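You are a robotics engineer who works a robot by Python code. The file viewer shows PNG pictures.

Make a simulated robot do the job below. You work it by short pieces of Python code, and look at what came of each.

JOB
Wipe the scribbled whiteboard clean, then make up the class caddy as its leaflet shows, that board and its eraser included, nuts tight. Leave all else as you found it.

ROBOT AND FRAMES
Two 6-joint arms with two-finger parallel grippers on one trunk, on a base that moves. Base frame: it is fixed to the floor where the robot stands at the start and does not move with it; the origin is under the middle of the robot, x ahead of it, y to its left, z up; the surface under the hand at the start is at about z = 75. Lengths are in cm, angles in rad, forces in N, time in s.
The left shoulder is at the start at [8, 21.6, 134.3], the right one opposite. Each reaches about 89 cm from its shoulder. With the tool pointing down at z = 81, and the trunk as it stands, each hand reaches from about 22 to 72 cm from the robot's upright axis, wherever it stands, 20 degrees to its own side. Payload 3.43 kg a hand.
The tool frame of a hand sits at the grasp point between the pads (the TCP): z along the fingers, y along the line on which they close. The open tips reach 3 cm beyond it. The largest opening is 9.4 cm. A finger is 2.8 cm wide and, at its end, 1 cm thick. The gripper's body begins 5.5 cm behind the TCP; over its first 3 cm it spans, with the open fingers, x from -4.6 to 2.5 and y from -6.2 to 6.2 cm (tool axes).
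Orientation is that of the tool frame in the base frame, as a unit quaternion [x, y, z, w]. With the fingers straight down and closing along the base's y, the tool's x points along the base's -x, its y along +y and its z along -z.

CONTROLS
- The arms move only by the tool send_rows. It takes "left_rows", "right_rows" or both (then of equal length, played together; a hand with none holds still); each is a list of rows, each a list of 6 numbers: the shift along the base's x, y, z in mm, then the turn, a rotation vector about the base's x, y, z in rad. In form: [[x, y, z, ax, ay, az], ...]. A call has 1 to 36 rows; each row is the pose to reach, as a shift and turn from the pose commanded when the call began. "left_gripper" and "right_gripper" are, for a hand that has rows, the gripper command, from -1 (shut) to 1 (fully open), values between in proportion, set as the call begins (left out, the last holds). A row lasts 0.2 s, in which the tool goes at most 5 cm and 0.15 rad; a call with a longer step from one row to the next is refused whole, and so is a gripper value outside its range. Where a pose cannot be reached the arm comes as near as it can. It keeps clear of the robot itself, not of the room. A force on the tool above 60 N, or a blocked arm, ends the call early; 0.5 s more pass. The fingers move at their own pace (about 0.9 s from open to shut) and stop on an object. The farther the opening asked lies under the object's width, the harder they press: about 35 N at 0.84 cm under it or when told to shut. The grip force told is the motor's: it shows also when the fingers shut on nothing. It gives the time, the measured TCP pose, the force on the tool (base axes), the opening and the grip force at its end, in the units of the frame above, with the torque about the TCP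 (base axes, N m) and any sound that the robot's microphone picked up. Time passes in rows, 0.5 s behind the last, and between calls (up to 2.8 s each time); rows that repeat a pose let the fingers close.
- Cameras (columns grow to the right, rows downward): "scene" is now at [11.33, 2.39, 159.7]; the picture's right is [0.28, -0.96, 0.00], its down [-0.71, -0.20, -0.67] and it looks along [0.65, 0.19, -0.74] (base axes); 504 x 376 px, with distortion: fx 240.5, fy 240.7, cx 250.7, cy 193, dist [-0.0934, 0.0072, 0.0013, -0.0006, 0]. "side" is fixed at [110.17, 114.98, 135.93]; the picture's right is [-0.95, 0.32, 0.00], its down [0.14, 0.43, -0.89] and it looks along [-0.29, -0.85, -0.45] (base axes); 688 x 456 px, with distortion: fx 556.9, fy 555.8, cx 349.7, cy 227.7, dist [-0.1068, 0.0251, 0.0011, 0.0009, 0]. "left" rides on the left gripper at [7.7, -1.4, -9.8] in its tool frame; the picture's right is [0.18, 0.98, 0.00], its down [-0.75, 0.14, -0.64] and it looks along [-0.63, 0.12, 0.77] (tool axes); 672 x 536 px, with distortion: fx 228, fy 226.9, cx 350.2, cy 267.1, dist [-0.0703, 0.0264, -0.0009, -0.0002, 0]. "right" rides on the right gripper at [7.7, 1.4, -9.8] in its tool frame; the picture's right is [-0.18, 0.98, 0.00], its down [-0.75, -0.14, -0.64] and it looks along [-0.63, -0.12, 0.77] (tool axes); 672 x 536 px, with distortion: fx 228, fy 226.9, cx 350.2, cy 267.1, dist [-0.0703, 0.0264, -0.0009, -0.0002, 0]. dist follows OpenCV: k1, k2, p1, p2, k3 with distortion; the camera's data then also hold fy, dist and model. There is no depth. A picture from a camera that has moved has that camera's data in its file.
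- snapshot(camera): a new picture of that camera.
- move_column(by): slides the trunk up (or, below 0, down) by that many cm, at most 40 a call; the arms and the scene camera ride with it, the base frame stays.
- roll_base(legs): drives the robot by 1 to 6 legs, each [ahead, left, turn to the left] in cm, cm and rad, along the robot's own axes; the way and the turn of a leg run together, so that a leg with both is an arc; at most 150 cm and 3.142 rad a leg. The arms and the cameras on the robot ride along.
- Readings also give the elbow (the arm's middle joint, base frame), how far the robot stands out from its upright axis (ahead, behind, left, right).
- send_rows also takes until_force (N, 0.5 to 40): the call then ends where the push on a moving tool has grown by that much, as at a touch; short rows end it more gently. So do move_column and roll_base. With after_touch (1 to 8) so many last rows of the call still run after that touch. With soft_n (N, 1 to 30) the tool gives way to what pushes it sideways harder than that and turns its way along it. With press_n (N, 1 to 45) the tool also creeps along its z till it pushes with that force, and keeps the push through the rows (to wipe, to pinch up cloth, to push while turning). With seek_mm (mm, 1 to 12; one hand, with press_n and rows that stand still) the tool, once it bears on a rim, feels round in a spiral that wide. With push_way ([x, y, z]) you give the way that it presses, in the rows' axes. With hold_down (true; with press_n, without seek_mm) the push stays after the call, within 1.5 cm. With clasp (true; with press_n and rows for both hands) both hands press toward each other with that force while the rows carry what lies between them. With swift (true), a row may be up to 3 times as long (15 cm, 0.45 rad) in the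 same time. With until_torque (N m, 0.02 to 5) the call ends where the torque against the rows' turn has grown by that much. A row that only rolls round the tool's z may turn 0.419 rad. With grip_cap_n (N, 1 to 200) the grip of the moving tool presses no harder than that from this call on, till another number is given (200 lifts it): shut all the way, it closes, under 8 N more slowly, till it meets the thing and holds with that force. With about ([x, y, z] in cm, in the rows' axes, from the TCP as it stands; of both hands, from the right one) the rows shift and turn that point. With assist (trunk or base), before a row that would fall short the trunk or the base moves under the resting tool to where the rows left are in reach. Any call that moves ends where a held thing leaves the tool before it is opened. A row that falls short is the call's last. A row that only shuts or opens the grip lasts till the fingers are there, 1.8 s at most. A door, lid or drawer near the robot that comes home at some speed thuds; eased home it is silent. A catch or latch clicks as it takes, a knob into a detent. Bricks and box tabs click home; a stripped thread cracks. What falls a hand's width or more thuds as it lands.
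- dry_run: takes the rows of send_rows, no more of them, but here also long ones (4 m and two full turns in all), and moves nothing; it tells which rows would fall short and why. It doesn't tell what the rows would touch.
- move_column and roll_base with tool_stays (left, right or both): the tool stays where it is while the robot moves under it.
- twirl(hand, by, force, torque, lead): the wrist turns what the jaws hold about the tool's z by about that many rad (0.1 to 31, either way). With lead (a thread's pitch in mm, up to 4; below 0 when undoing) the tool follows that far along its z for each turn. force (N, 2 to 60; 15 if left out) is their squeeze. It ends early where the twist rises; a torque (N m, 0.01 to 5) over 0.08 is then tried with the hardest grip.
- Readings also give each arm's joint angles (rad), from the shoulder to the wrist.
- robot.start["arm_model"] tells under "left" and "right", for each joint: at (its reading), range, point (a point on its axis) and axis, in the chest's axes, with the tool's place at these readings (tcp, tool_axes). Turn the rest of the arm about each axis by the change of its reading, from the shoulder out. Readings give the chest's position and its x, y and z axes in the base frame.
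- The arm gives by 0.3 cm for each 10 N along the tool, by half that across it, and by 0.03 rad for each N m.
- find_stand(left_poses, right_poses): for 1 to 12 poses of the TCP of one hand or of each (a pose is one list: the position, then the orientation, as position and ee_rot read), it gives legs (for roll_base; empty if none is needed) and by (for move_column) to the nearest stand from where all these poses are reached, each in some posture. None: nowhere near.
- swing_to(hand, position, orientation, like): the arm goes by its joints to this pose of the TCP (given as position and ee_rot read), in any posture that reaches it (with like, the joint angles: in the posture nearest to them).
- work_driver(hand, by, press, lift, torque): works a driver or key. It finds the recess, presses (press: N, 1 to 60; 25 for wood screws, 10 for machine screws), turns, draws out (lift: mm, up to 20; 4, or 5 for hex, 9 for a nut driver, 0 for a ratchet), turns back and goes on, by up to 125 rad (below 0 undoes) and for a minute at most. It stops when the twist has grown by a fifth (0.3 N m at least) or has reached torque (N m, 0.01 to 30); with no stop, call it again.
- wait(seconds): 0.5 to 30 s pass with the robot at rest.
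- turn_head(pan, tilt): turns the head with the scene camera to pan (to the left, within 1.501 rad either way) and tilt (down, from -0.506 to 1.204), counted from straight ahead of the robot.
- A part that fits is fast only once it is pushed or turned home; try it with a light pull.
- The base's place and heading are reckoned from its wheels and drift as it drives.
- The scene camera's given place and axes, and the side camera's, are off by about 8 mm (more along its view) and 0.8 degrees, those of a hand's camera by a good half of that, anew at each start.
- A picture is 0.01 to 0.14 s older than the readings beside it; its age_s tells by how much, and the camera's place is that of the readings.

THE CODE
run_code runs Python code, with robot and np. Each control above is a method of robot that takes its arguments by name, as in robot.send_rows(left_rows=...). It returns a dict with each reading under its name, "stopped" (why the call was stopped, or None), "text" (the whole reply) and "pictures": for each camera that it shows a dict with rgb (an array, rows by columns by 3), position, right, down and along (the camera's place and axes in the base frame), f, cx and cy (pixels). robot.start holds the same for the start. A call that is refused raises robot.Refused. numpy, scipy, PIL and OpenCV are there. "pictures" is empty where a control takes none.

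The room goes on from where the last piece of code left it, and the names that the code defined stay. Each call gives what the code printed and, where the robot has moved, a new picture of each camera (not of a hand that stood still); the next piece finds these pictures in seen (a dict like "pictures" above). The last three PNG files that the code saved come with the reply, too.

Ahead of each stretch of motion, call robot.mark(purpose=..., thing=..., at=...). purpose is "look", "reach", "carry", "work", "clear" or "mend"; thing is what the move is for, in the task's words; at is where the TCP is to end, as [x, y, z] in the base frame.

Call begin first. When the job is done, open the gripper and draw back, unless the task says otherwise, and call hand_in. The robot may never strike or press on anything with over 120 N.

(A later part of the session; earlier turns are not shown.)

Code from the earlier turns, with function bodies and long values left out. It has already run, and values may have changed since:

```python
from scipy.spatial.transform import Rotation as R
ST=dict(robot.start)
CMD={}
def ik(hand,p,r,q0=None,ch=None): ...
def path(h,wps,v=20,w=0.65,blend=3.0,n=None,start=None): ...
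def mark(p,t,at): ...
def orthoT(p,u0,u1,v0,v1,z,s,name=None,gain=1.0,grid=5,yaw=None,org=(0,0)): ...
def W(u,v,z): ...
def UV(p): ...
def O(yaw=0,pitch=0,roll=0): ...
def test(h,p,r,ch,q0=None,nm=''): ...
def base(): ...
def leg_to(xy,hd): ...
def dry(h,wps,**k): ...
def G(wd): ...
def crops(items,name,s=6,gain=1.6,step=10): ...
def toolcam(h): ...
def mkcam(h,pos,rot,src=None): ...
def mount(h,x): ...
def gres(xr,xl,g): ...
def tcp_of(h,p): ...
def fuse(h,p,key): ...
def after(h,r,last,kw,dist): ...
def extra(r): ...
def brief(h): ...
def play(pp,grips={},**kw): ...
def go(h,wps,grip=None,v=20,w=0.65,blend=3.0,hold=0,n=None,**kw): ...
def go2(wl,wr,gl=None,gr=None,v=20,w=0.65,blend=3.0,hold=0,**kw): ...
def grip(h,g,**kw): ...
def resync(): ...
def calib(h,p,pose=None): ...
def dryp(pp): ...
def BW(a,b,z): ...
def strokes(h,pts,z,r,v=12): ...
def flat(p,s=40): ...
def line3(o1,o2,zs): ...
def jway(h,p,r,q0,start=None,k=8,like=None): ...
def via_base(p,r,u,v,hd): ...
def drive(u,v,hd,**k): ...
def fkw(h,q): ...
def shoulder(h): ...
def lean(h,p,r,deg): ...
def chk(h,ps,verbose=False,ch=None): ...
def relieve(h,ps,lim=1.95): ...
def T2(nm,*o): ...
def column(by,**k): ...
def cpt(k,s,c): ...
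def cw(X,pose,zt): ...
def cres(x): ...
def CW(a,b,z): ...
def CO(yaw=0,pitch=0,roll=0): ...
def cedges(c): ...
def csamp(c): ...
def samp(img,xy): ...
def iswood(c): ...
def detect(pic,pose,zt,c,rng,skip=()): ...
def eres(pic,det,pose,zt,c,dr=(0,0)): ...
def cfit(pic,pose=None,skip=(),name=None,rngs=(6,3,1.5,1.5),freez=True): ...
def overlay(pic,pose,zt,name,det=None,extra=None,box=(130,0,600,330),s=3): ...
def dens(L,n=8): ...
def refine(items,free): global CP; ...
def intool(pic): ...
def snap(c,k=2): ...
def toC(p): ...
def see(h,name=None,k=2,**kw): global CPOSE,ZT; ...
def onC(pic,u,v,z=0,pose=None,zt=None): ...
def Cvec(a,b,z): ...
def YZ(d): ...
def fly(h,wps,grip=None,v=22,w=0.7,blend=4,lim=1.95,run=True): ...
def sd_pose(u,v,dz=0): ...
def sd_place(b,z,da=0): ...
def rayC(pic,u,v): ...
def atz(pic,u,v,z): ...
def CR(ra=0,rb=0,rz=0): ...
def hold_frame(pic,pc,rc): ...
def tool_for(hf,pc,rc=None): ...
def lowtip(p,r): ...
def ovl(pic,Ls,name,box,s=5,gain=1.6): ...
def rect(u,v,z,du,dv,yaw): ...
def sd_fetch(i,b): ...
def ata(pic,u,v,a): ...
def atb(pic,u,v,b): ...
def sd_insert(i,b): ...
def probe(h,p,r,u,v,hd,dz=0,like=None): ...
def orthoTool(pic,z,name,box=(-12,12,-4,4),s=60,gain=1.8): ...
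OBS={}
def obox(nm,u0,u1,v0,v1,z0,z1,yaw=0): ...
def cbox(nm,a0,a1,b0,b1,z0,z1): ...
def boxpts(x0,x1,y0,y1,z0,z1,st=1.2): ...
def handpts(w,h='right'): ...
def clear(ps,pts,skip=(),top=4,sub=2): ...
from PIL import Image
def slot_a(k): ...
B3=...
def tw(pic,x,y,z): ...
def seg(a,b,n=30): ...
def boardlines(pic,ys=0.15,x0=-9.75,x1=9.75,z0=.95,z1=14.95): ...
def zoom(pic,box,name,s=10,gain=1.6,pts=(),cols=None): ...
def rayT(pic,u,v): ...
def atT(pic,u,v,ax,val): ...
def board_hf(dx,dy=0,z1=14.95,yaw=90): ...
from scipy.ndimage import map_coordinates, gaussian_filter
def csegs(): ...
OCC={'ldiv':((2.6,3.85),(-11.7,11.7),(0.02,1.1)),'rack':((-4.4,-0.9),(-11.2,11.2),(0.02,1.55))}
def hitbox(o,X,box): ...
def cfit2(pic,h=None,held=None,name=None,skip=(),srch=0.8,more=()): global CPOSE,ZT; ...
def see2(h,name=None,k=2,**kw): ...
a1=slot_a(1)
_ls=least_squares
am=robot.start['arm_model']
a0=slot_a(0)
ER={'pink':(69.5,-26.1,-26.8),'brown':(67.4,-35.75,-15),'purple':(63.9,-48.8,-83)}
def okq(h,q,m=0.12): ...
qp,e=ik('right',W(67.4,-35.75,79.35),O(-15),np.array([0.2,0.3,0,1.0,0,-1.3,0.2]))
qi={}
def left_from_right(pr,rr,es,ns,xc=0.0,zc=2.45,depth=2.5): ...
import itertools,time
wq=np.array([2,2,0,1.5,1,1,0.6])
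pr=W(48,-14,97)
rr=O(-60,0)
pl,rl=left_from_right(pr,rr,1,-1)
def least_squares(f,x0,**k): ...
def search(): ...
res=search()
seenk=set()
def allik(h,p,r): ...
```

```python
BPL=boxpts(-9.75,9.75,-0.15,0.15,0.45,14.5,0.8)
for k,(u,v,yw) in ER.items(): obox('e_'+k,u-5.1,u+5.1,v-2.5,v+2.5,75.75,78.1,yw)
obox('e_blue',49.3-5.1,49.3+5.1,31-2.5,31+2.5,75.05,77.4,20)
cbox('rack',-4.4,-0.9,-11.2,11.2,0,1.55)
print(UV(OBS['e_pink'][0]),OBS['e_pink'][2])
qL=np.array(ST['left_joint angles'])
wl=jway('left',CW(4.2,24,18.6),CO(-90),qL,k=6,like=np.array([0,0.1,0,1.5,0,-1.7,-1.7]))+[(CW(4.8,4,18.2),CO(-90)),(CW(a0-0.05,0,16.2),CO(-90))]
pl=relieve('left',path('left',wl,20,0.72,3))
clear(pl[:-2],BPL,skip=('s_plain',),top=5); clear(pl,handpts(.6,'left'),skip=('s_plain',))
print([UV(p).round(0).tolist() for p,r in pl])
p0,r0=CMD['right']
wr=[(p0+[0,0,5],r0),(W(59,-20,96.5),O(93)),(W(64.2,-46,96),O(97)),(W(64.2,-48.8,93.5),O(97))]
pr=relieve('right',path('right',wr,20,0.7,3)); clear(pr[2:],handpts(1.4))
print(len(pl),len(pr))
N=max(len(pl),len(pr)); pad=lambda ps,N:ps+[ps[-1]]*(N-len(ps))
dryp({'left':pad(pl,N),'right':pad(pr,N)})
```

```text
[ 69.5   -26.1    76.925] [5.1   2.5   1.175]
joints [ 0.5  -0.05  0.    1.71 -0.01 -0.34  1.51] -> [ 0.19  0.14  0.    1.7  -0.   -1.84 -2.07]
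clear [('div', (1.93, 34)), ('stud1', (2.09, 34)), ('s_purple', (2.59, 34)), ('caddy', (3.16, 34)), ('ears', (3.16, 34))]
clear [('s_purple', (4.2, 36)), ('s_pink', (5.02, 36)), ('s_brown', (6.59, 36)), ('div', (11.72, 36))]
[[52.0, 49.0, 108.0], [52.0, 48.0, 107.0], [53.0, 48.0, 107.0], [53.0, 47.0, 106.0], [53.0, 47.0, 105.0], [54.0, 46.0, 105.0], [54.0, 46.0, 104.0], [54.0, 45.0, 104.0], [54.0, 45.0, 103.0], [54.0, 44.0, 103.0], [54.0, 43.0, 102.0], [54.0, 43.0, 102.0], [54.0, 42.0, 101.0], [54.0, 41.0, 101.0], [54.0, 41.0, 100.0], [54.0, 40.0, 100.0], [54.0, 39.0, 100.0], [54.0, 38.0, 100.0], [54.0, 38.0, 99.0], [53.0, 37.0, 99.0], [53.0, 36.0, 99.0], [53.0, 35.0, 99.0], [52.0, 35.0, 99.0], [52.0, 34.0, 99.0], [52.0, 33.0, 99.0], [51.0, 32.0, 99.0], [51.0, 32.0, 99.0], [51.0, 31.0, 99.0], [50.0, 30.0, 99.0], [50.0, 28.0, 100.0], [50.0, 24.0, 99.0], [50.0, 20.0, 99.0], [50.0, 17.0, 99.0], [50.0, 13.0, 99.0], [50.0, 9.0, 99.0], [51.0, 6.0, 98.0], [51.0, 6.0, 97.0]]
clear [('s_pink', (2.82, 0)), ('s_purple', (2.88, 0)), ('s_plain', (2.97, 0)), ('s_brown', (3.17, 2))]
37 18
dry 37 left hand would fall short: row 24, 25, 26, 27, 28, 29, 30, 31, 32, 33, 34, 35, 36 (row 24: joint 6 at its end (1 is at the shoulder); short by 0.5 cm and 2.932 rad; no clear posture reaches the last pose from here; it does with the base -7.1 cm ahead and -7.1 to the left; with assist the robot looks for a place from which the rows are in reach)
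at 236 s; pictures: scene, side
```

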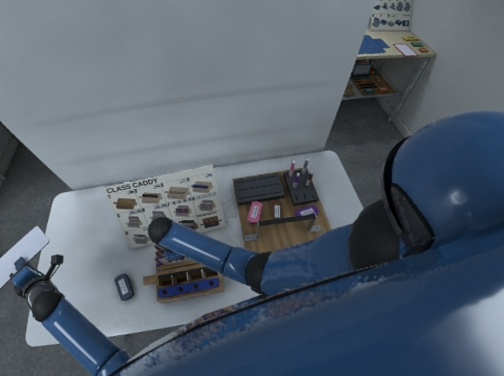

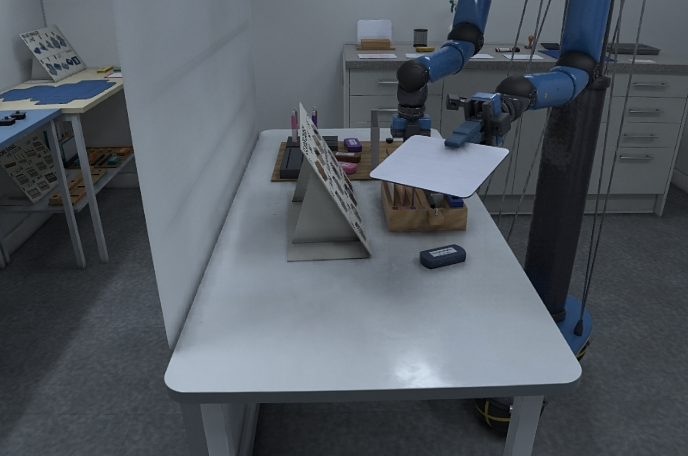

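```python
def torows(h,ps):
    p0,r0=CMD[h]; rows=[]; prev=np.zeros(3)
    for p,r in ps:
        v=(r*r0.inv()).as_rotvec(); n=np.linalg.norm(v)
        if n>1e-6:
            v2=v*(1-2*np.pi/n)
            if np.linalg.norm(v2-prev)<np.linalg.norm(v-prev): v=v2
        prev=v; rows.append([float(x) for x in np.r_[(p-p0)*10,v]])
    return rows
import dis
wl=jway('left',CW(3.6,9,19.6),CO(-88),qL,k=6,like=np.array([0,0.1,0,1.5,0,-1.7,-1.7]))+[(CW(5.0,1.5,18.4),CO(-90)),(CW(a0-0.05,0,16.2),CO(-90))]
pl=relieve('left',path('left',wl,20,0.7,3))
clear(pl[:-2],BPL,skip=('s_plain',),top=5); clear(pl,handpts(.6,'left'),skip=('s_plain',))
print([UV(p).round(0).tolist() for p,r in pl])
N=max(len(pl),len(pr)); print(N)
rows=np.array(torows('left',pl)); print(np.linalg.norm(np.diff(rows[:,3:],axis=0),axis=1).round(2))
dryp({'left':pad(pl,N),'right':pad(pr,N)})
```

```text
joints [ 0.5  -0.05  0.    1.71 -0.01 -0.34  1.51] -> [-0.18  0.01  0.    1.9  -0.   -1.9  -1.66]
clear [('s_brown', (-0.3, 25)), ('s_pink', (-0.29, 26)), ('s_purple', (-0.29, 26)), ('div', (2.45, 30)), ('stud1', (2.7, 30))]
clear [('s_purple', (4.2, 32)), ('s_pink', (5.02, 32)), ('s_brown', (6.59, 32)), ('div', (11.72, 32))]
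[[52.0, 49.0, 108.0], [53.0, 48.0, 107.0], [53.0, 47.0, 107.0], [54.0, 45.0, 106.0], [55.0, 44.0, 106.0], [55.0, 43.0, 105.0], [56.0, 42.0, 104.0], [56.0, 40.0, 104.0], [56.0, 39.0, 103.0], [57.0, 38.0, 103.0], [57.0, 36.0, 102.0], [57.0, 35.0, 102.0], [57.0, 34.0, 102.0], [57.0, 32.0, 101.0], [57.0, 31.0, 101.0], [56.0, 30.0, 101.0], [56.0, 28.0, 100.0], [56.0, 27.0, 100.0], [55.0, 26.0, 100.0], [55.0, 25.0, 100.0], [54.0, 23.0, 100.0], [54.0, 22.0, 100.0], [53.0, 21.0, 100.0], [53.0, 20.0, 100.0], [52.0, 19.0, 100.0], [51.0, 18.0, 100.0], [51.0, 17.0, 100.0], [50.0, 16.0, 100.0], [49.0, 15.0, 100.0], [49.0, 12.0, 100.0], [50.0, 8.0, 99.0], [51.0, 6.0, 98.0], [51.0, 6.0, 97.0]]
33
[0.1  0.14 0.14 0.14 0.14 0.14 0.14 0.14 0.14 0.14 0.14 0.14 0.14 0.14 0.14 0.14 0.14 0.14 0.14 0.15 0.15 0.15 0.15 0.16 0.17 0.17 0.18 0.18 0.08 0.03 0.01
 0.  ]
dry 33 every row is in reach
at 236 s; pictures: scene, side
```

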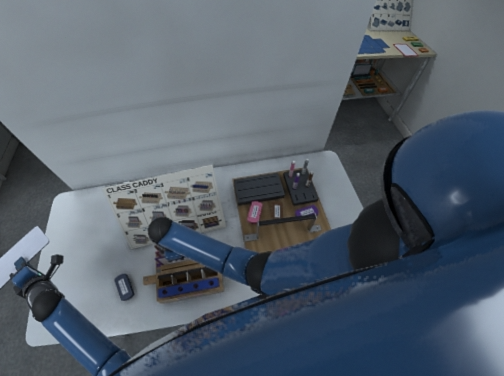

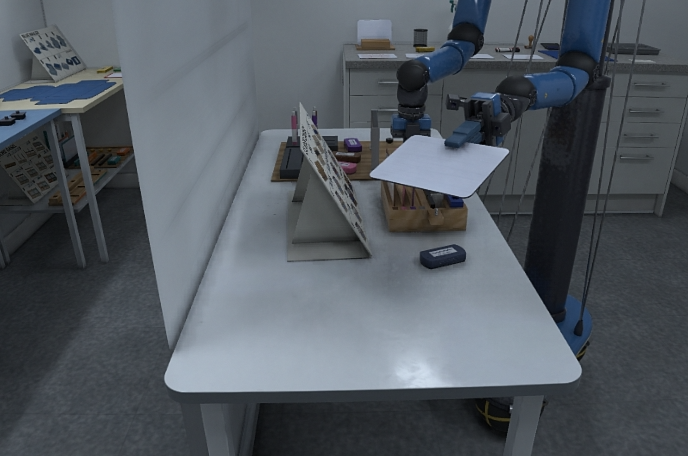

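```python
wl=jway('left',CW(3.2,21,19.2),CO(-87),qL,k=6,like=np.array([0,0.1,0,1.5,0,-1.7,-1.7]))+[(CW(4.7,4,18.4),CO(-90)),(CW(a0-0.05,0,16.2),CO(-90))]
pl=relieve('left',path('left',wl,22,0.72,3))
c1=clear(pl[:-2],BPL,skip=('s_plain',),top=5); clear(pl,handpts(.6,'left'),skip=('s_plain',))
N=max(len(pl),len(pr)); print(N)
if c1>1.9 and N<=36 and dryp({'left':pad(pl,N),'right':pad(pr,N)}):
    mark('clear','purple board',CMD['right'][0]+[0,0,4])
    r=grip('right',G(1.4))
    mark('carry','wiped whiteboard',CW(a0,0,9.5))
    r=play({'left':pad(pl,N),'right':pad(pr,N)})
    OCC['purple']=((a1-.55,a1+.55),(-9.95,9.95),(-1,9.1))
    HBL=[((-10,10),(-.3,.3),(0.3,14.7))]
    L1=see2('left','a.png',held=HBL); E1=snap('right',2)
    Image.fromarray(L1['rgb'].astype(np.uint8)).resize((1344,1072),Image.LANCZOS).save('c.png')
```

```text
joints [ 0.5  -0.05  0.    1.71 -0.01 -0.34  1.51] -> [ 0.14  0.08  0.    1.79 -0.   -1.88 -1.96]
clear [('div', (2.09, 32)), ('stud1', (2.17, 32)), ('s_purple', (2.76, 32)), ('caddy', (3.43, 32)), ('ears', (3.43, 32))]
clear [('s_purple', (4.2, 34)), ('s_pink', (5.02, 34)), ('s_brown', (6.59, 34)), ('div', (11.72, 34))]
35
dry 35 every row is in reach
right t 237.1 uvz [53.17  5.38 90.9 ] F [ 0.   1.  -0.1] T [-0.    0.01 -0.01] w 1.42 g 0.1 q [-0.64  0.28  0.    1.25 -0.01 -1.53 -0.63] chest z 150.39 stop None
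left t 244.7 uvz [51.04  5.58 97.24] F [-0.5  0.6  0.3] T [ 0.02  0.01 -0.01] w 0.63 g 34.9 q [-0.43  0.06  0.    1.74  0.   -1.8  -1.44] chest z 150.39 stop None
right t 244.7 uvz [ 64.22 -48.95  93.49] F [ 0.4  0.8 -0.5] T [0.01 0.   0.04] w 1.42 g 0.0 q [ 0.74  0.19  0.    1.45  0.   -1.64 -2.15] chest z 150.39 stop None
caddy [45.2   5.6  -1.59] 80.93 moved [ 0.08 -0.06 -0.15 -0.02] n 193 of 195 med 0.21 sd [0.006 0.006 0.028 0.018]
tcp in caddy [ 5.8   0.13 16.29] rot [ -0.37   0.06 -89.72]
at 245 s; pictures: scene, right, left, side, a.png, c.png
```

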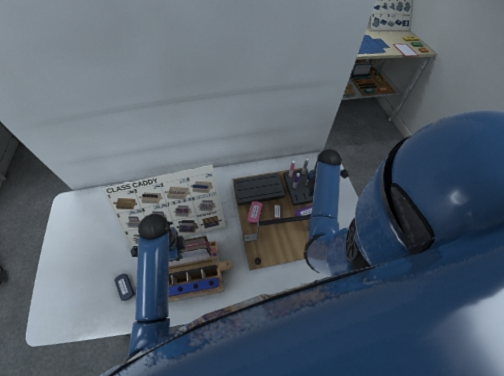

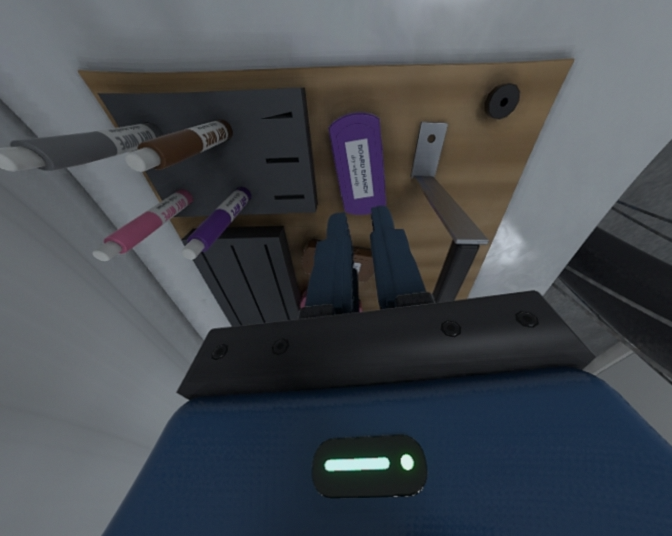

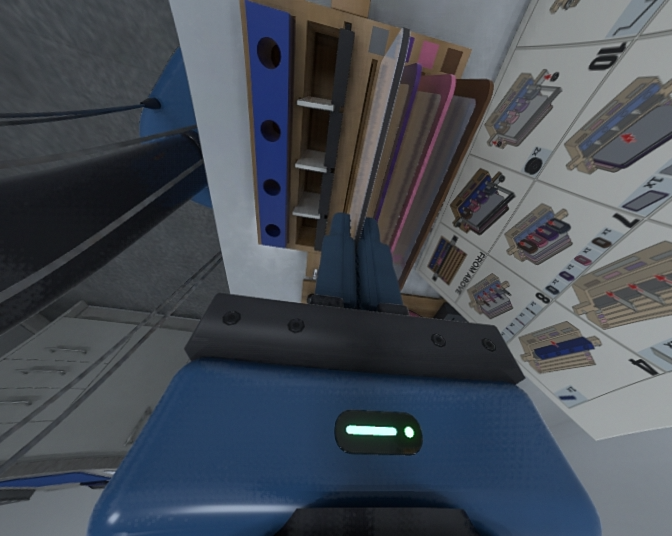

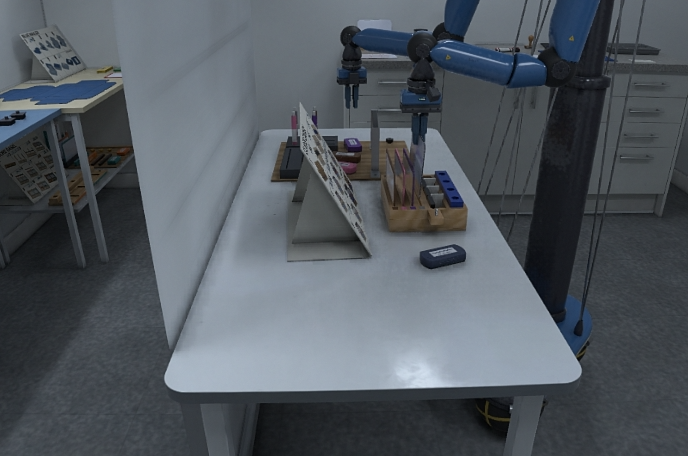

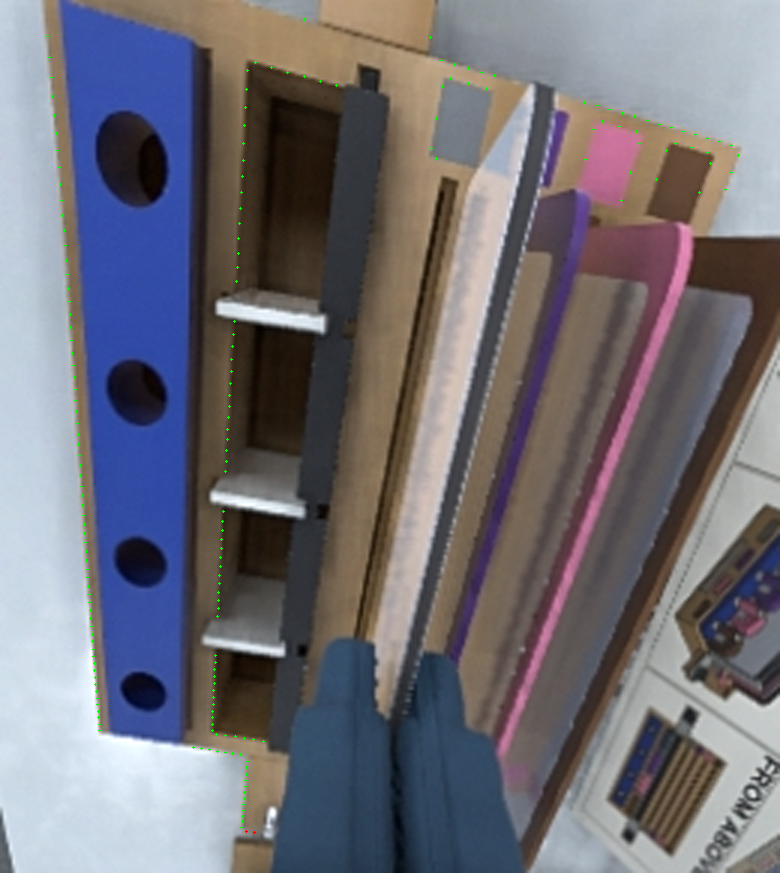

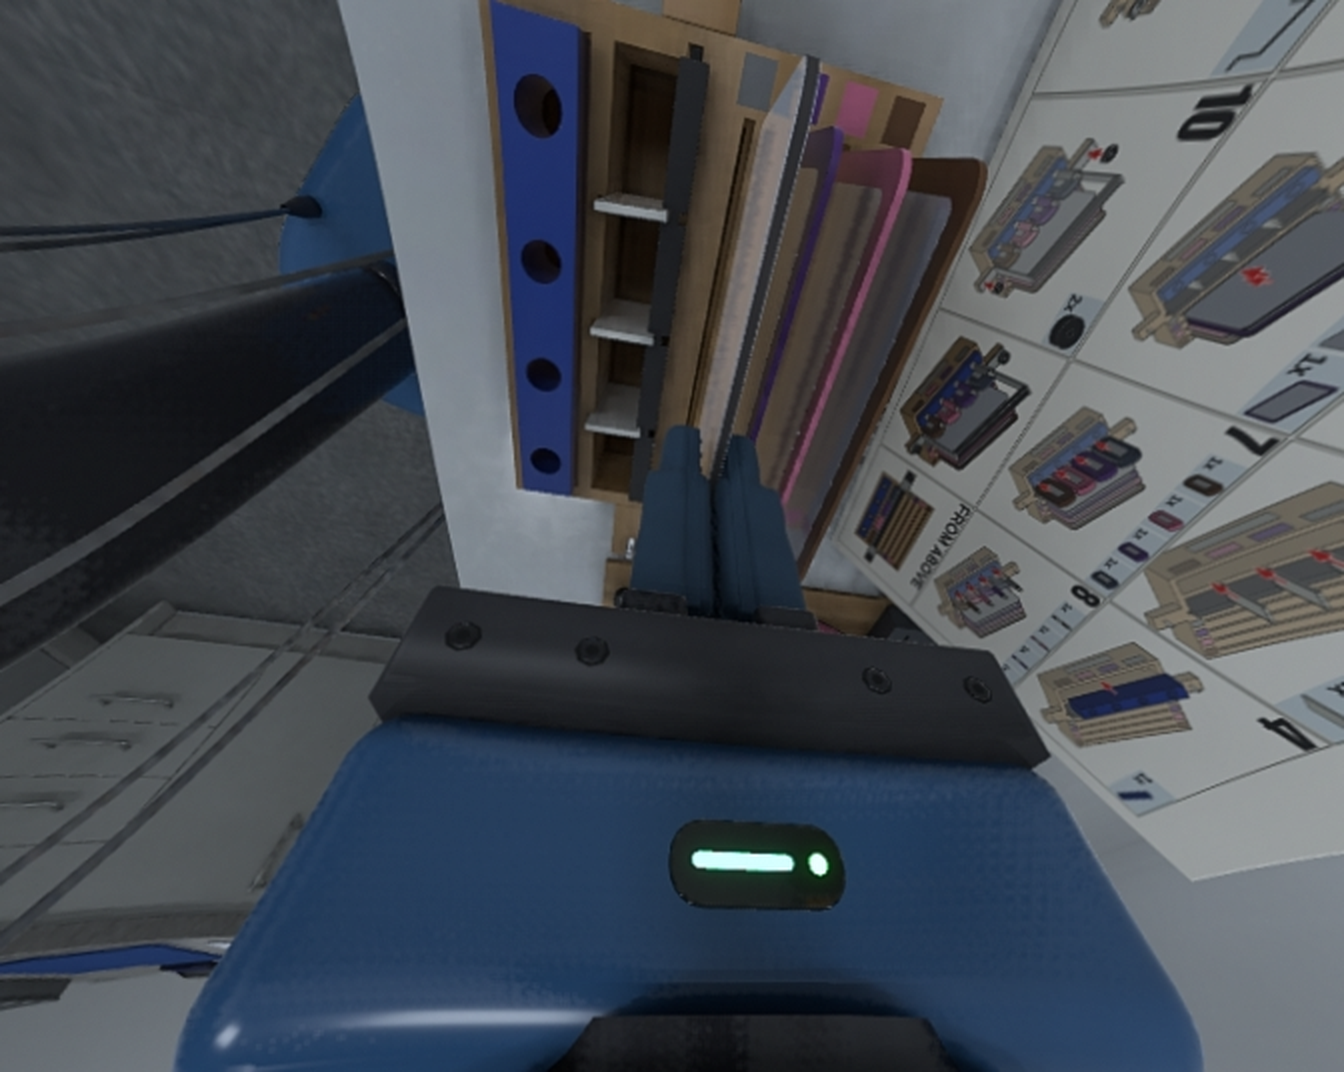

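```python
sl=np.r_[seg(CW(a0-.246,-9.92,0),CW(a0-.246,9.92,0),60),seg(CW(a0+.246,-9.92,0),CW(a0+.246,9.92,0),60)]
bl=boardlines(L1,-0.15,z0=.45,z1=14.5)
i1=zoom(L1,(360,20,420,120),None,10,pts=bl+[sl]); i2=zoom(L1,(335,150,395,250),None,10,pts=bl+[sl])
Image.fromarray(np.hstack([i1,i2])).save('a.png')
crops([(L1,360,20,420,120),(L1,335,150,395,250)],'b.png',s=10)
print(rayT(L1,400,30))
```

```text
(array([  7.855,  -1.606, -10.013]), array([0.154, 0.129, 0.98 ]))
at 245 s; pictures: a.png, b.png
```

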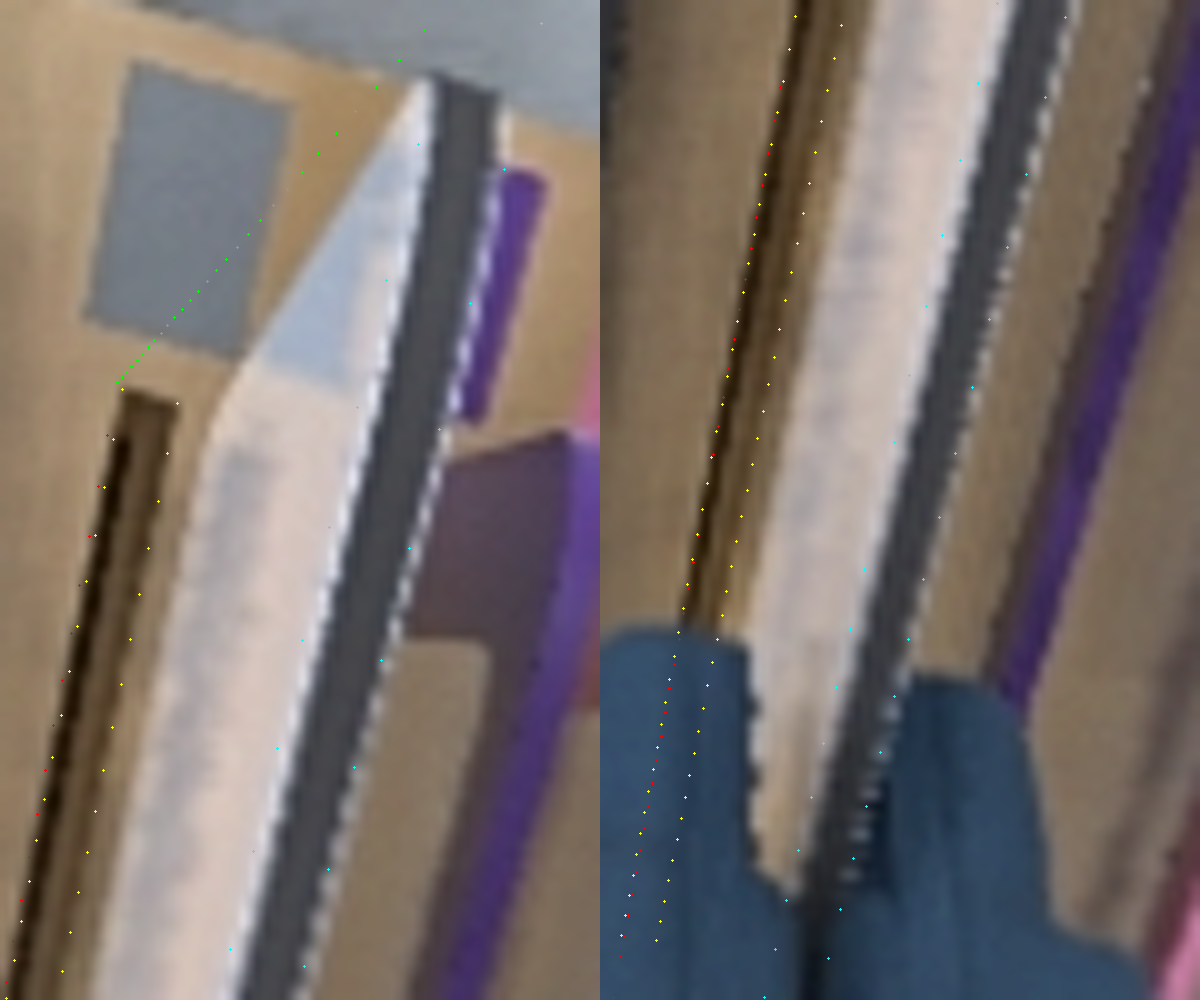

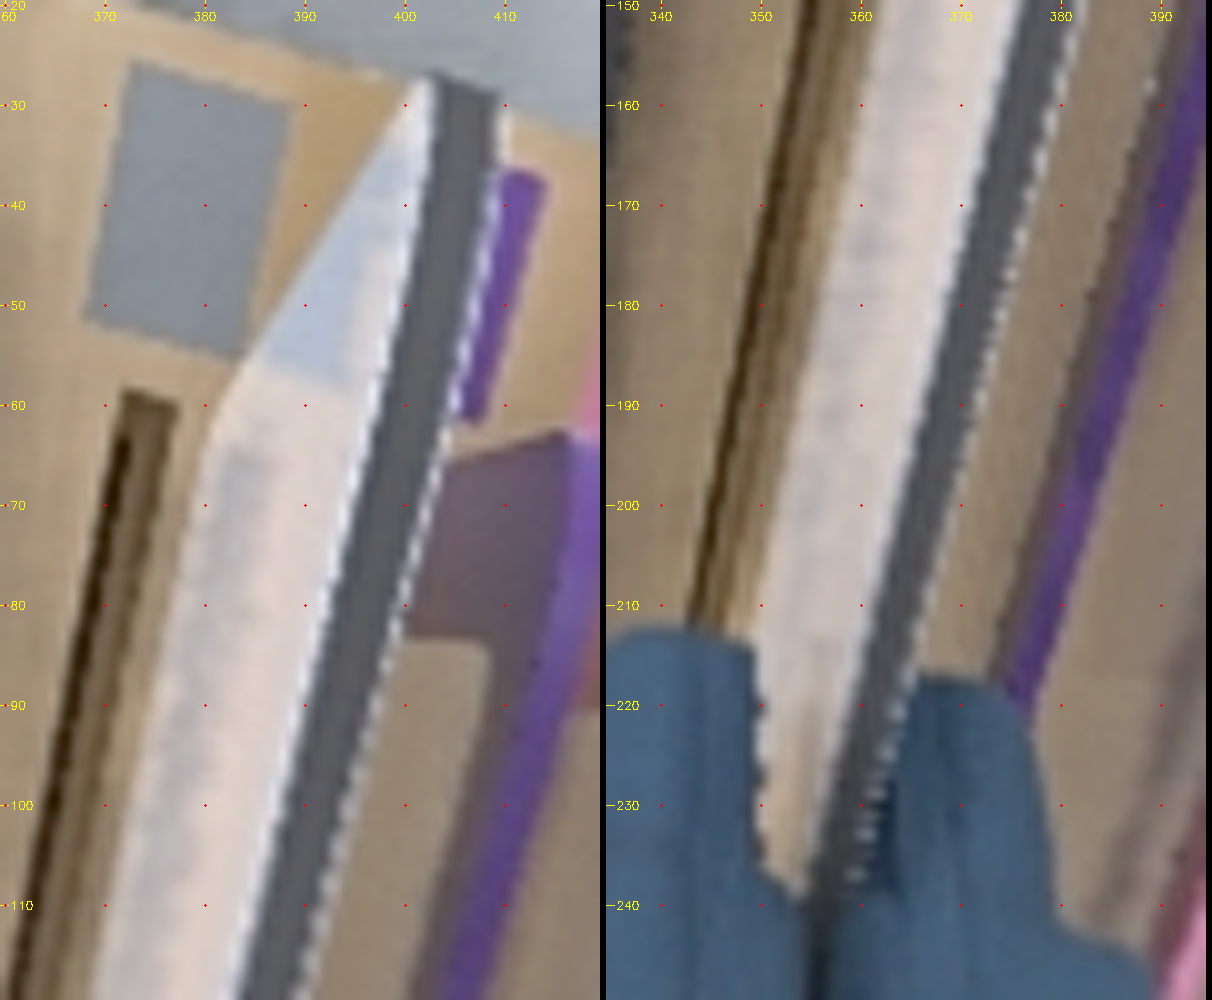

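```python
def edge_pts(pic,p0,p1,sign,rng=2.5,n=14,chan=None):
    im=gaussian_filter(pic['rgb'].astype(float).mean(2) if chan is None else pic['rgb'].astype(float)@np.array(chan),0.5)
    P=np.linspace(p0,p1,n); d=np.array(p1,float)-p0; d/=np.linalg.norm(d); nn=np.array([d[1],-d[0]]); s=np.arange(-rng,rng+.01,.1); out=[]
    for p in P:
        q=p+s[:,None]*nn; f=lambda q:map_coordinates(im,[q[:,1],q[:,0]],order=3,mode='nearest')
        g=sign*(f(q+.5*nn)-f(q-.5*nn)); out.append(q[g.argmax()])
    return np.array(out)
bot=edge_pts(L1,(379,70),(349.8,208),1,chan=(-.5,0,1.5)); topf=edge_pts(L1,(399.5,48),(357,226),-1); topb=edge_pts(L1,(406.5,49),(366,205),1,rng=1.5)
side=edge_pts(L1,(398.5,32),(384.5,55),1,n=6,chan=(-.5,0,1.5))
def fitl(P,z):
    X=np.array([atT(L1,u,v,2,z) for u,v in P]); k=np.polyfit(X[:,0],X[:,1],1); return k,np.std(X[:,1]-np.polyval(k,X[:,0])),X[[0,-1],0]
print('bottom front',fitl(bot,14.5)); print('top front',fitl(topf,.45)); print('top back',fitl(topb,.45))
print('fingers',atT(L1,349.6,216,0,1.4),atT(L1,350.3,236,0,1.4),atT(L1,365.3,217.5,0,1.4),atT(L1,363.5,235,0,1.4))
kb=fitl(bot,14.5)[0]; kf=fitl(topf,.45)[0]
def onboard(u,v):
    o,d=rayT(L1,u,v); f=lambda t:(lambda X:X[1]-(np.polyval(kf,X[0])+(X[2]-.45)/14.05*(np.polyval(kb,X[0])-np.polyval(kf,X[0]))))(o+t*d)
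    from scipy.optimize import brentq
    return o+d*brentq(f,5,40)
for u,v in side: print('side',onboard(u,v).round(2))
print('corner',atT(L1,405.5,27.8,2,.45),atT(L1,405.5,27.8,2,1.45))
```

```text
bottom front (array([0.004, 0.604]), np.float64(0.009235953805704305), array([ 9.125, -3.623]))
top front (array([ 0.001, -0.09 ]), np.float64(0.0053507143134121065), array([9.088, 2.023]))
top back (array([-0.001,  0.147]), np.float64(0.004000700681942843), array([9.109, 3.254]))
fingers [ 1.4   -0.392  2.652] [ 1.4   -0.356  0.376] [1.4   0.603 2.805] [1.4   0.383 0.693]
side [9.79 0.04 2.75]
side [9.79 0.09 3.72]
side [9.77 0.15 4.87]
side [9.76 0.22 6.26]
side [9.73 0.3  7.86]
side [ 9.71  0.42 10.11]
corner [ 9.578 -0.063  0.45 ] [9.743 0.084 1.45 ]
at 245 s; pictures: none, as the robot has not moved
```

```python
up=-np.array([0,0.74,14.05]); up/=np.linalg.norm(up); bb=np.array([1,0.002,0]); bb-=up*(bb@up); bb/=np.linalg.norm(bb); aa=np.cross(bb,up)
hfL=(np.array([0.02,0.76,14.5]),R.from_matrix(np.c_[aa,bb,up]))
t,r=L1['tcp']; print('bottom now',toC(t+r.apply(hfL[0])).round(2), np.degrees((CR().inv()*r*hfL[1]).as_rotvec()).round(2))
w0=tool_for(hfL,(a0,0,1.0)); print(toC(w0[0]))
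r=go('left',[w0],v=4,w=0.2)
L2=see2('left',None,held=[((-10,10),(-.3,1.0),(0.3,14.7))]); t,r=L2['tcp']; print('bottom now',toC(t+r.apply(hfL[0])).round(2), np.degrees((CR().inv()*r*hfL[1]).as_rotvec()).round(2))
sl=np.r_[seg(CW(a0-.246,-9.92,0),CW(a0-.246,9.92,0),60),seg(CW(a0+.246,-9.92,0),CW(a0+.246,9.92,0),60)]
bl=[seg(tw(L2,-9.75,.57,14.5),tw(L2,9.75,.64,14.5),60),sl]
i1=zoom(L2,(360,20,420,120),None,10,pts=bl); i2=zoom(L2,(335,150,395,250),None,10,pts=bl)
Image.fromarray(np.hstack([i1,i2])).save('a.png')
```

```text
bottom now [6.49 0.1  1.79] [-0.2  -2.75  0.17]
[ 5.936 -0.02  15.52 ]
left t 245.6 uvz [51.18  5.32 96.31] F [-0.8  0.1  0.1] T [0.01 0.01 0.01] w 0.63 g 34.8 q [-0.43  0.08  0.    1.68  0.   -1.81 -1.44] chest z 150.39 stop None
caddy [45.15  5.55 -1.6 ] 80.97 moved [-0.05 -0.06 -0.01  0.04] n 181 of 182 med 0.2 sd [0.007 0.005 0.027 0.019]
tcp in caddy [ 6.    0.03 15.44] rot [ -1.84   2.23 -89.68]
bottom now [6.11 0.1  0.93] [ 0.19 -0.41  0.18]
at 246 s; pictures: scene, left, side, a.png
```

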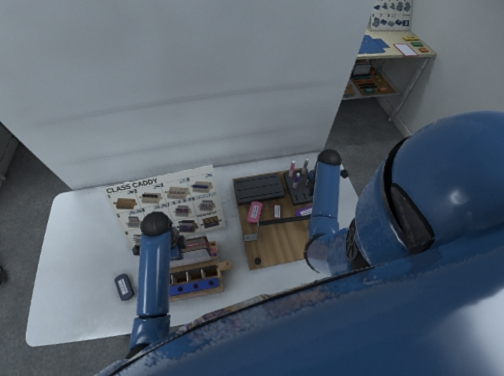

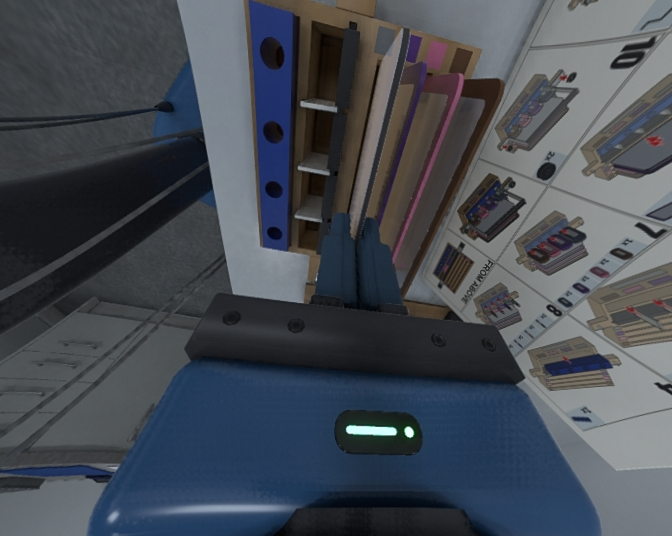

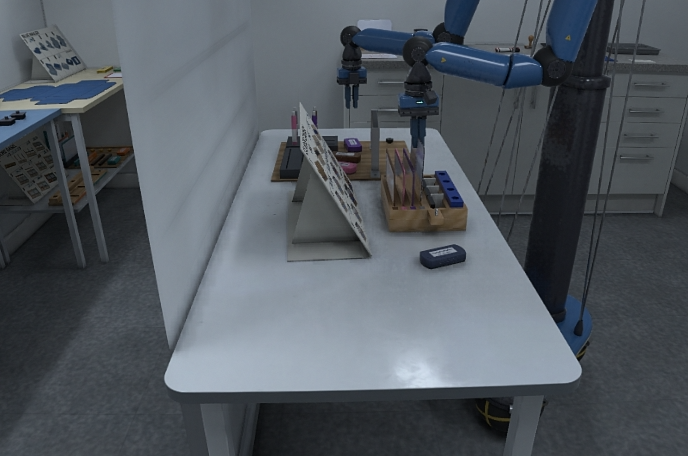

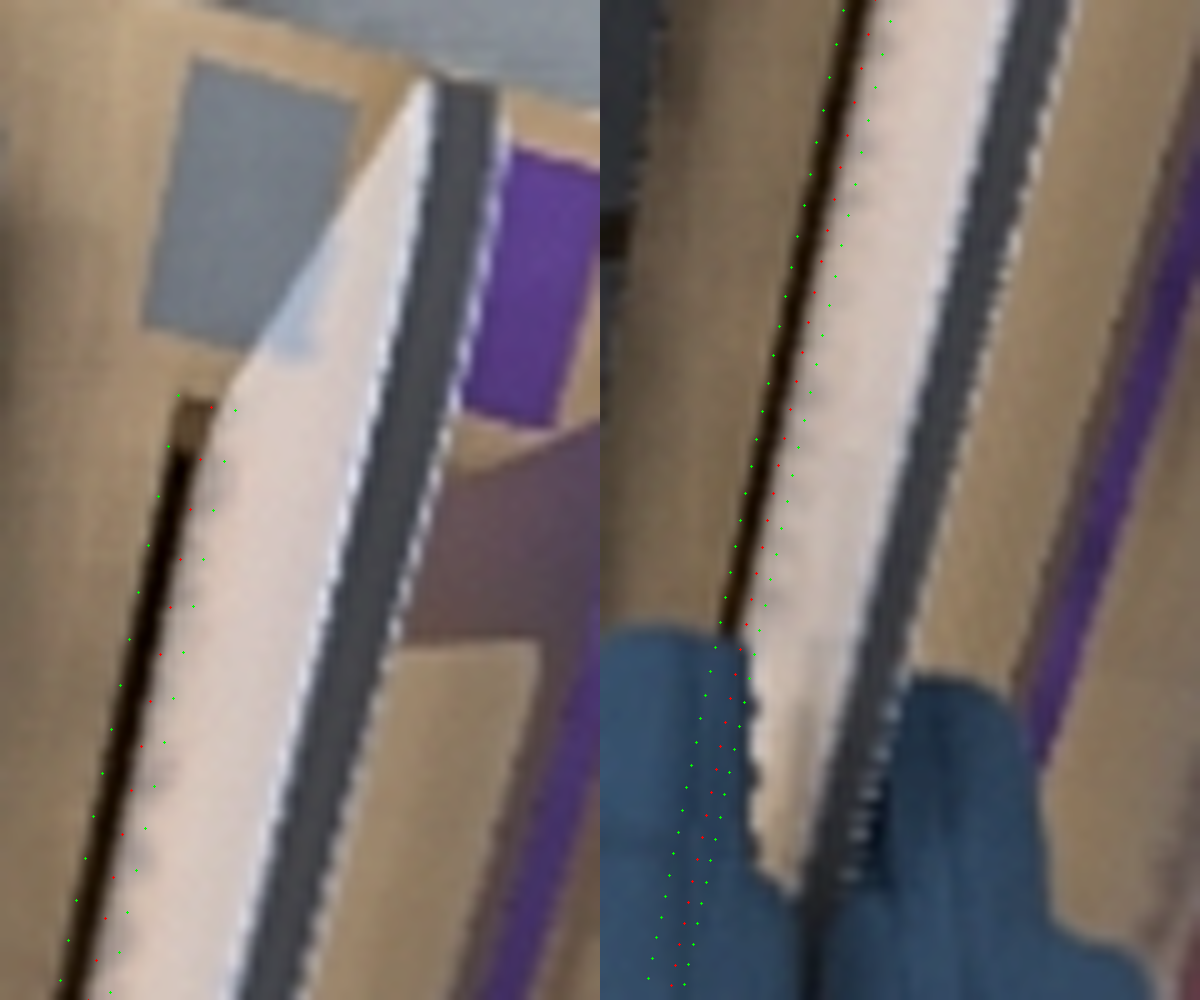

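```python
w1=tool_for(hfL,(a0-0.02,0,0.45)); w2=tool_for(hfL,(a0-0.02,0,-5.3))
r=go('left',[w1,w1,w2],v=3,w=0.05,blend=0,until_force=4)
L3=see2('left','a.png',held=[((-10,10),(-.3,1.0),(0.3,14.7))]); t,r=L3['tcp']; print('bottom now',toC(t+r.apply(hfL[0])).round(2), np.degrees((CR().inv()*r*hfL[1]).as_rotvec()).round(2))
```

```text
left t 249.1 uvz [51.04  5.28 90.5 ] F [-0.5  0.2  0. ] T [0.03 0.02 0.02] w 0.63 g 34.8 q [-0.43  0.09  0.    1.49  0.01 -1.63 -1.45] chest z 150.39 stop stopped in row 13 (left hand): the force on the tool changed by as much as was asked; the commanded pose now lies on the row's line, as far along as the tool got
  | stopped in row 13 (left hand): the force on the tool changed by as much as was asked; the commanded pose now lies on the row's line, as far along as the tool got
caddy [45.15  5.53 -1.51] 80.9 moved [ 0.   -0.01  0.09 -0.07] n 150 of 162 med 0.19 sd [0.006 0.005 0.033 0.015]
tcp in caddy [ 5.91 -0.06  9.65] rot [ -2.5    2.55 -90.28]
bottom now [ 5.86 -0.05 -4.87] [-0.06  0.2  -0.42]
at 249 s; pictures: scene, left, side, a.png
```

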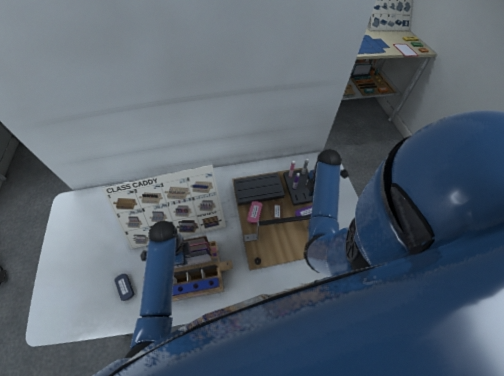

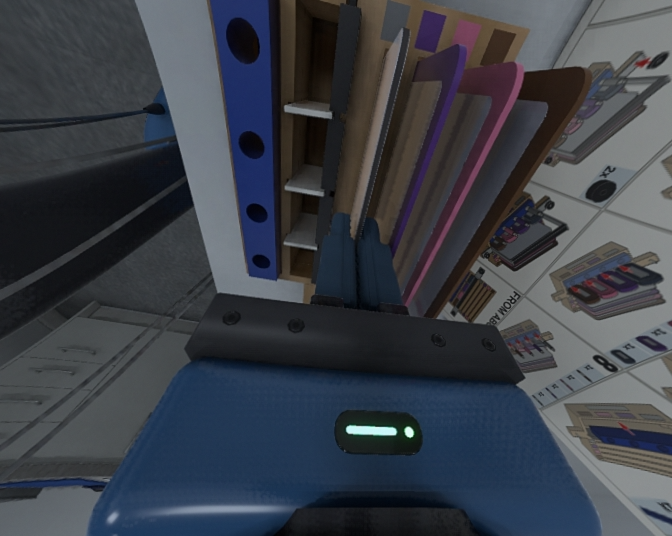

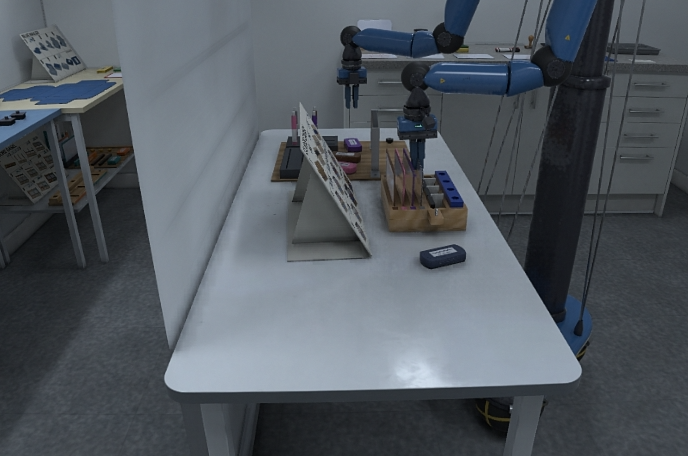

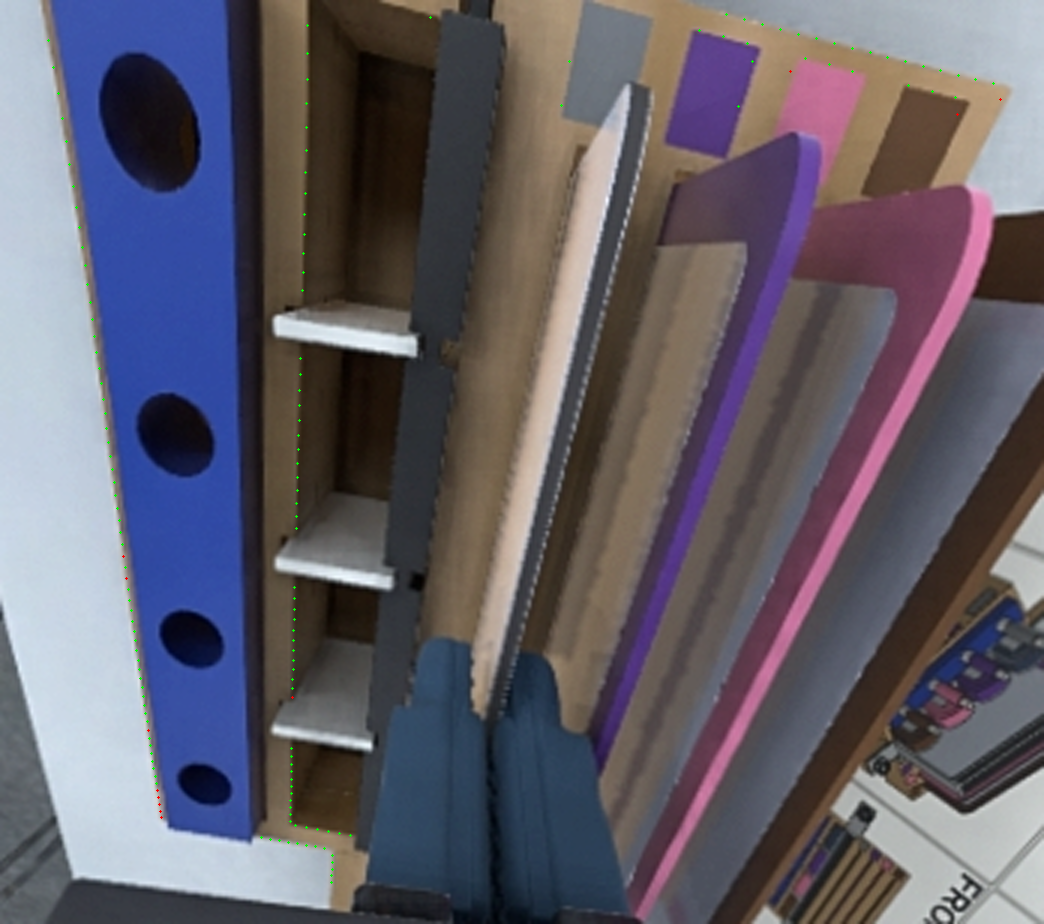

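```python
S1=snap('scene',3); S2=snap('side',3)
a=orthoT(S1,38,60,15,40,77.35,30,'a.png',gain=1.4,grid=2)
b=orthoT(S2,38,60,15,40,77.35,30,'b.png',gain=1.4,grid=2)
orthoT(E1,52,72,-58,-40,78.05,45,'c.png',gain=1.6,grid=1)
print(UV(CW(3.2,17.13,0)))
```

```text
[48.798 22.575 80.896]
at 249 s; pictures: a.png, b.png, c.png
```

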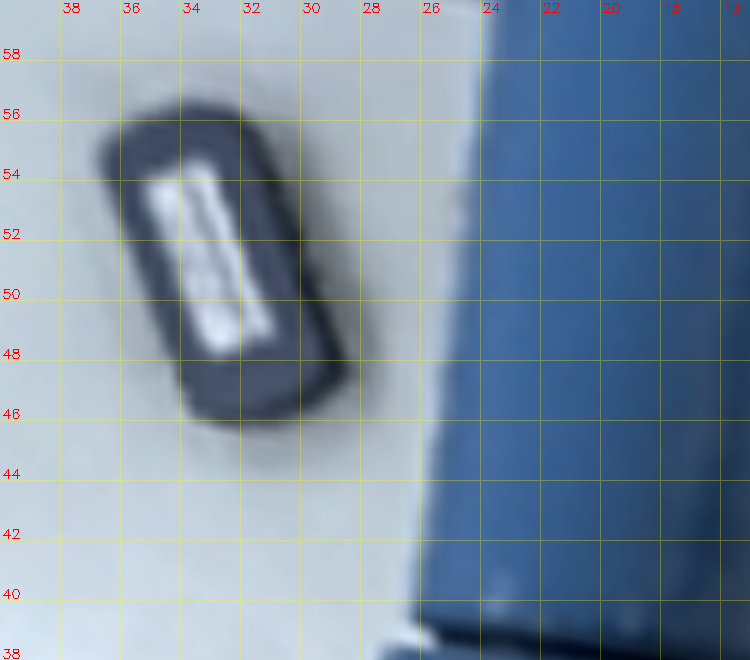

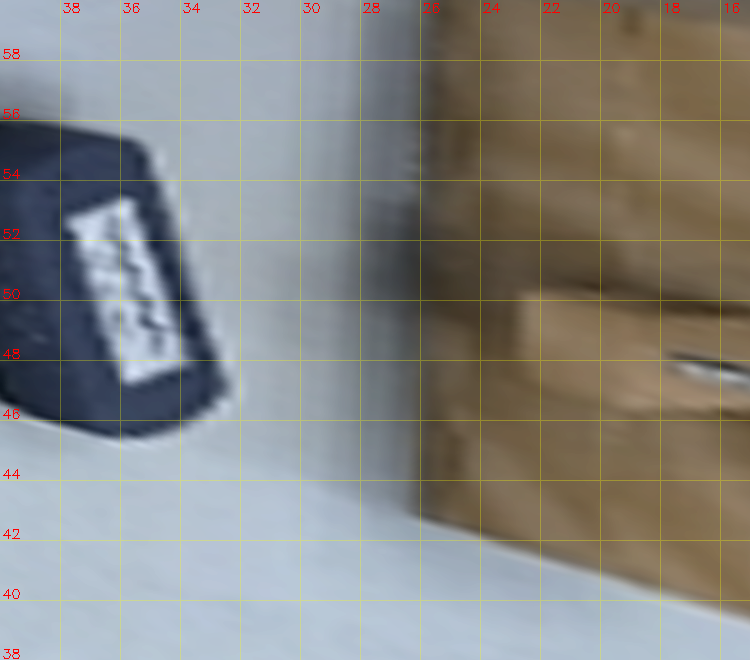

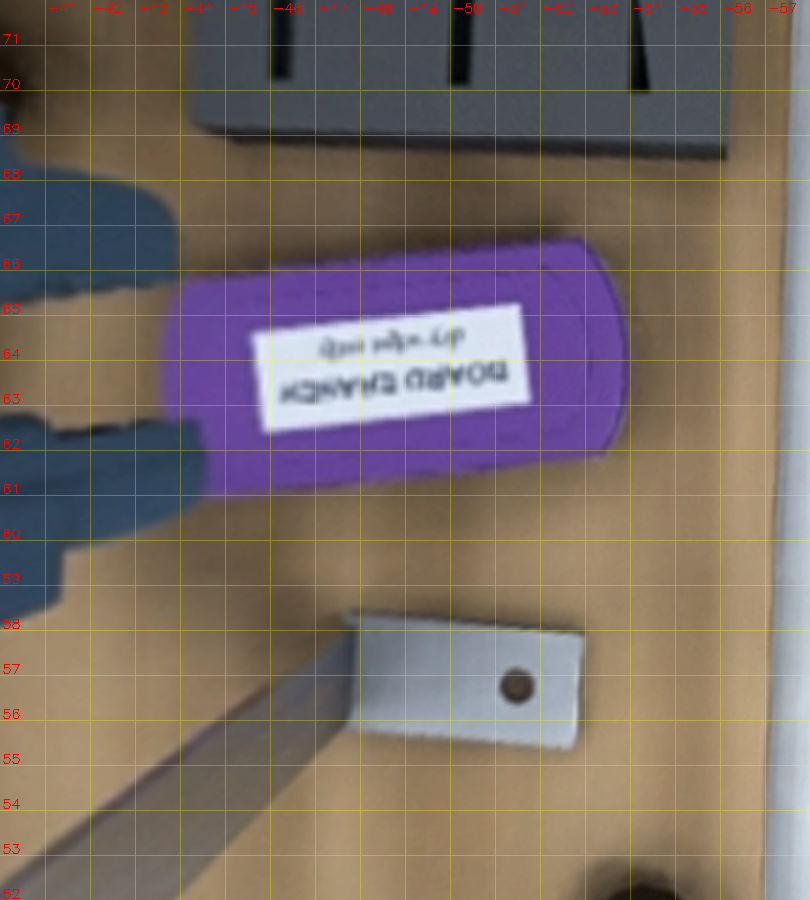

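```python
orthoT(B3,38,60,15,40,77.35,30,'a.png',gain=1.6,grid=2)
S0=seen['scene'] if False else S1
orthoT(S1,35,62,-15,25,80.95,22,'b.png',gain=1.4,grid=2)
print([UV(CW(*p)).round(1) for p in[(3.2,-17.13,0),(-5.2,-12.16,0),(-2.65,-8.52,0),(-2.65,-2.84,0)]])
```

```text
[array([ 47.9, -11.7,  80.9]), array([39.6, -6.5, 80.9]), array([42.3, -2.9, 80.9]), array([42.4,  2.8, 80.9])]
at 249 s; pictures: a.png, b.png
```

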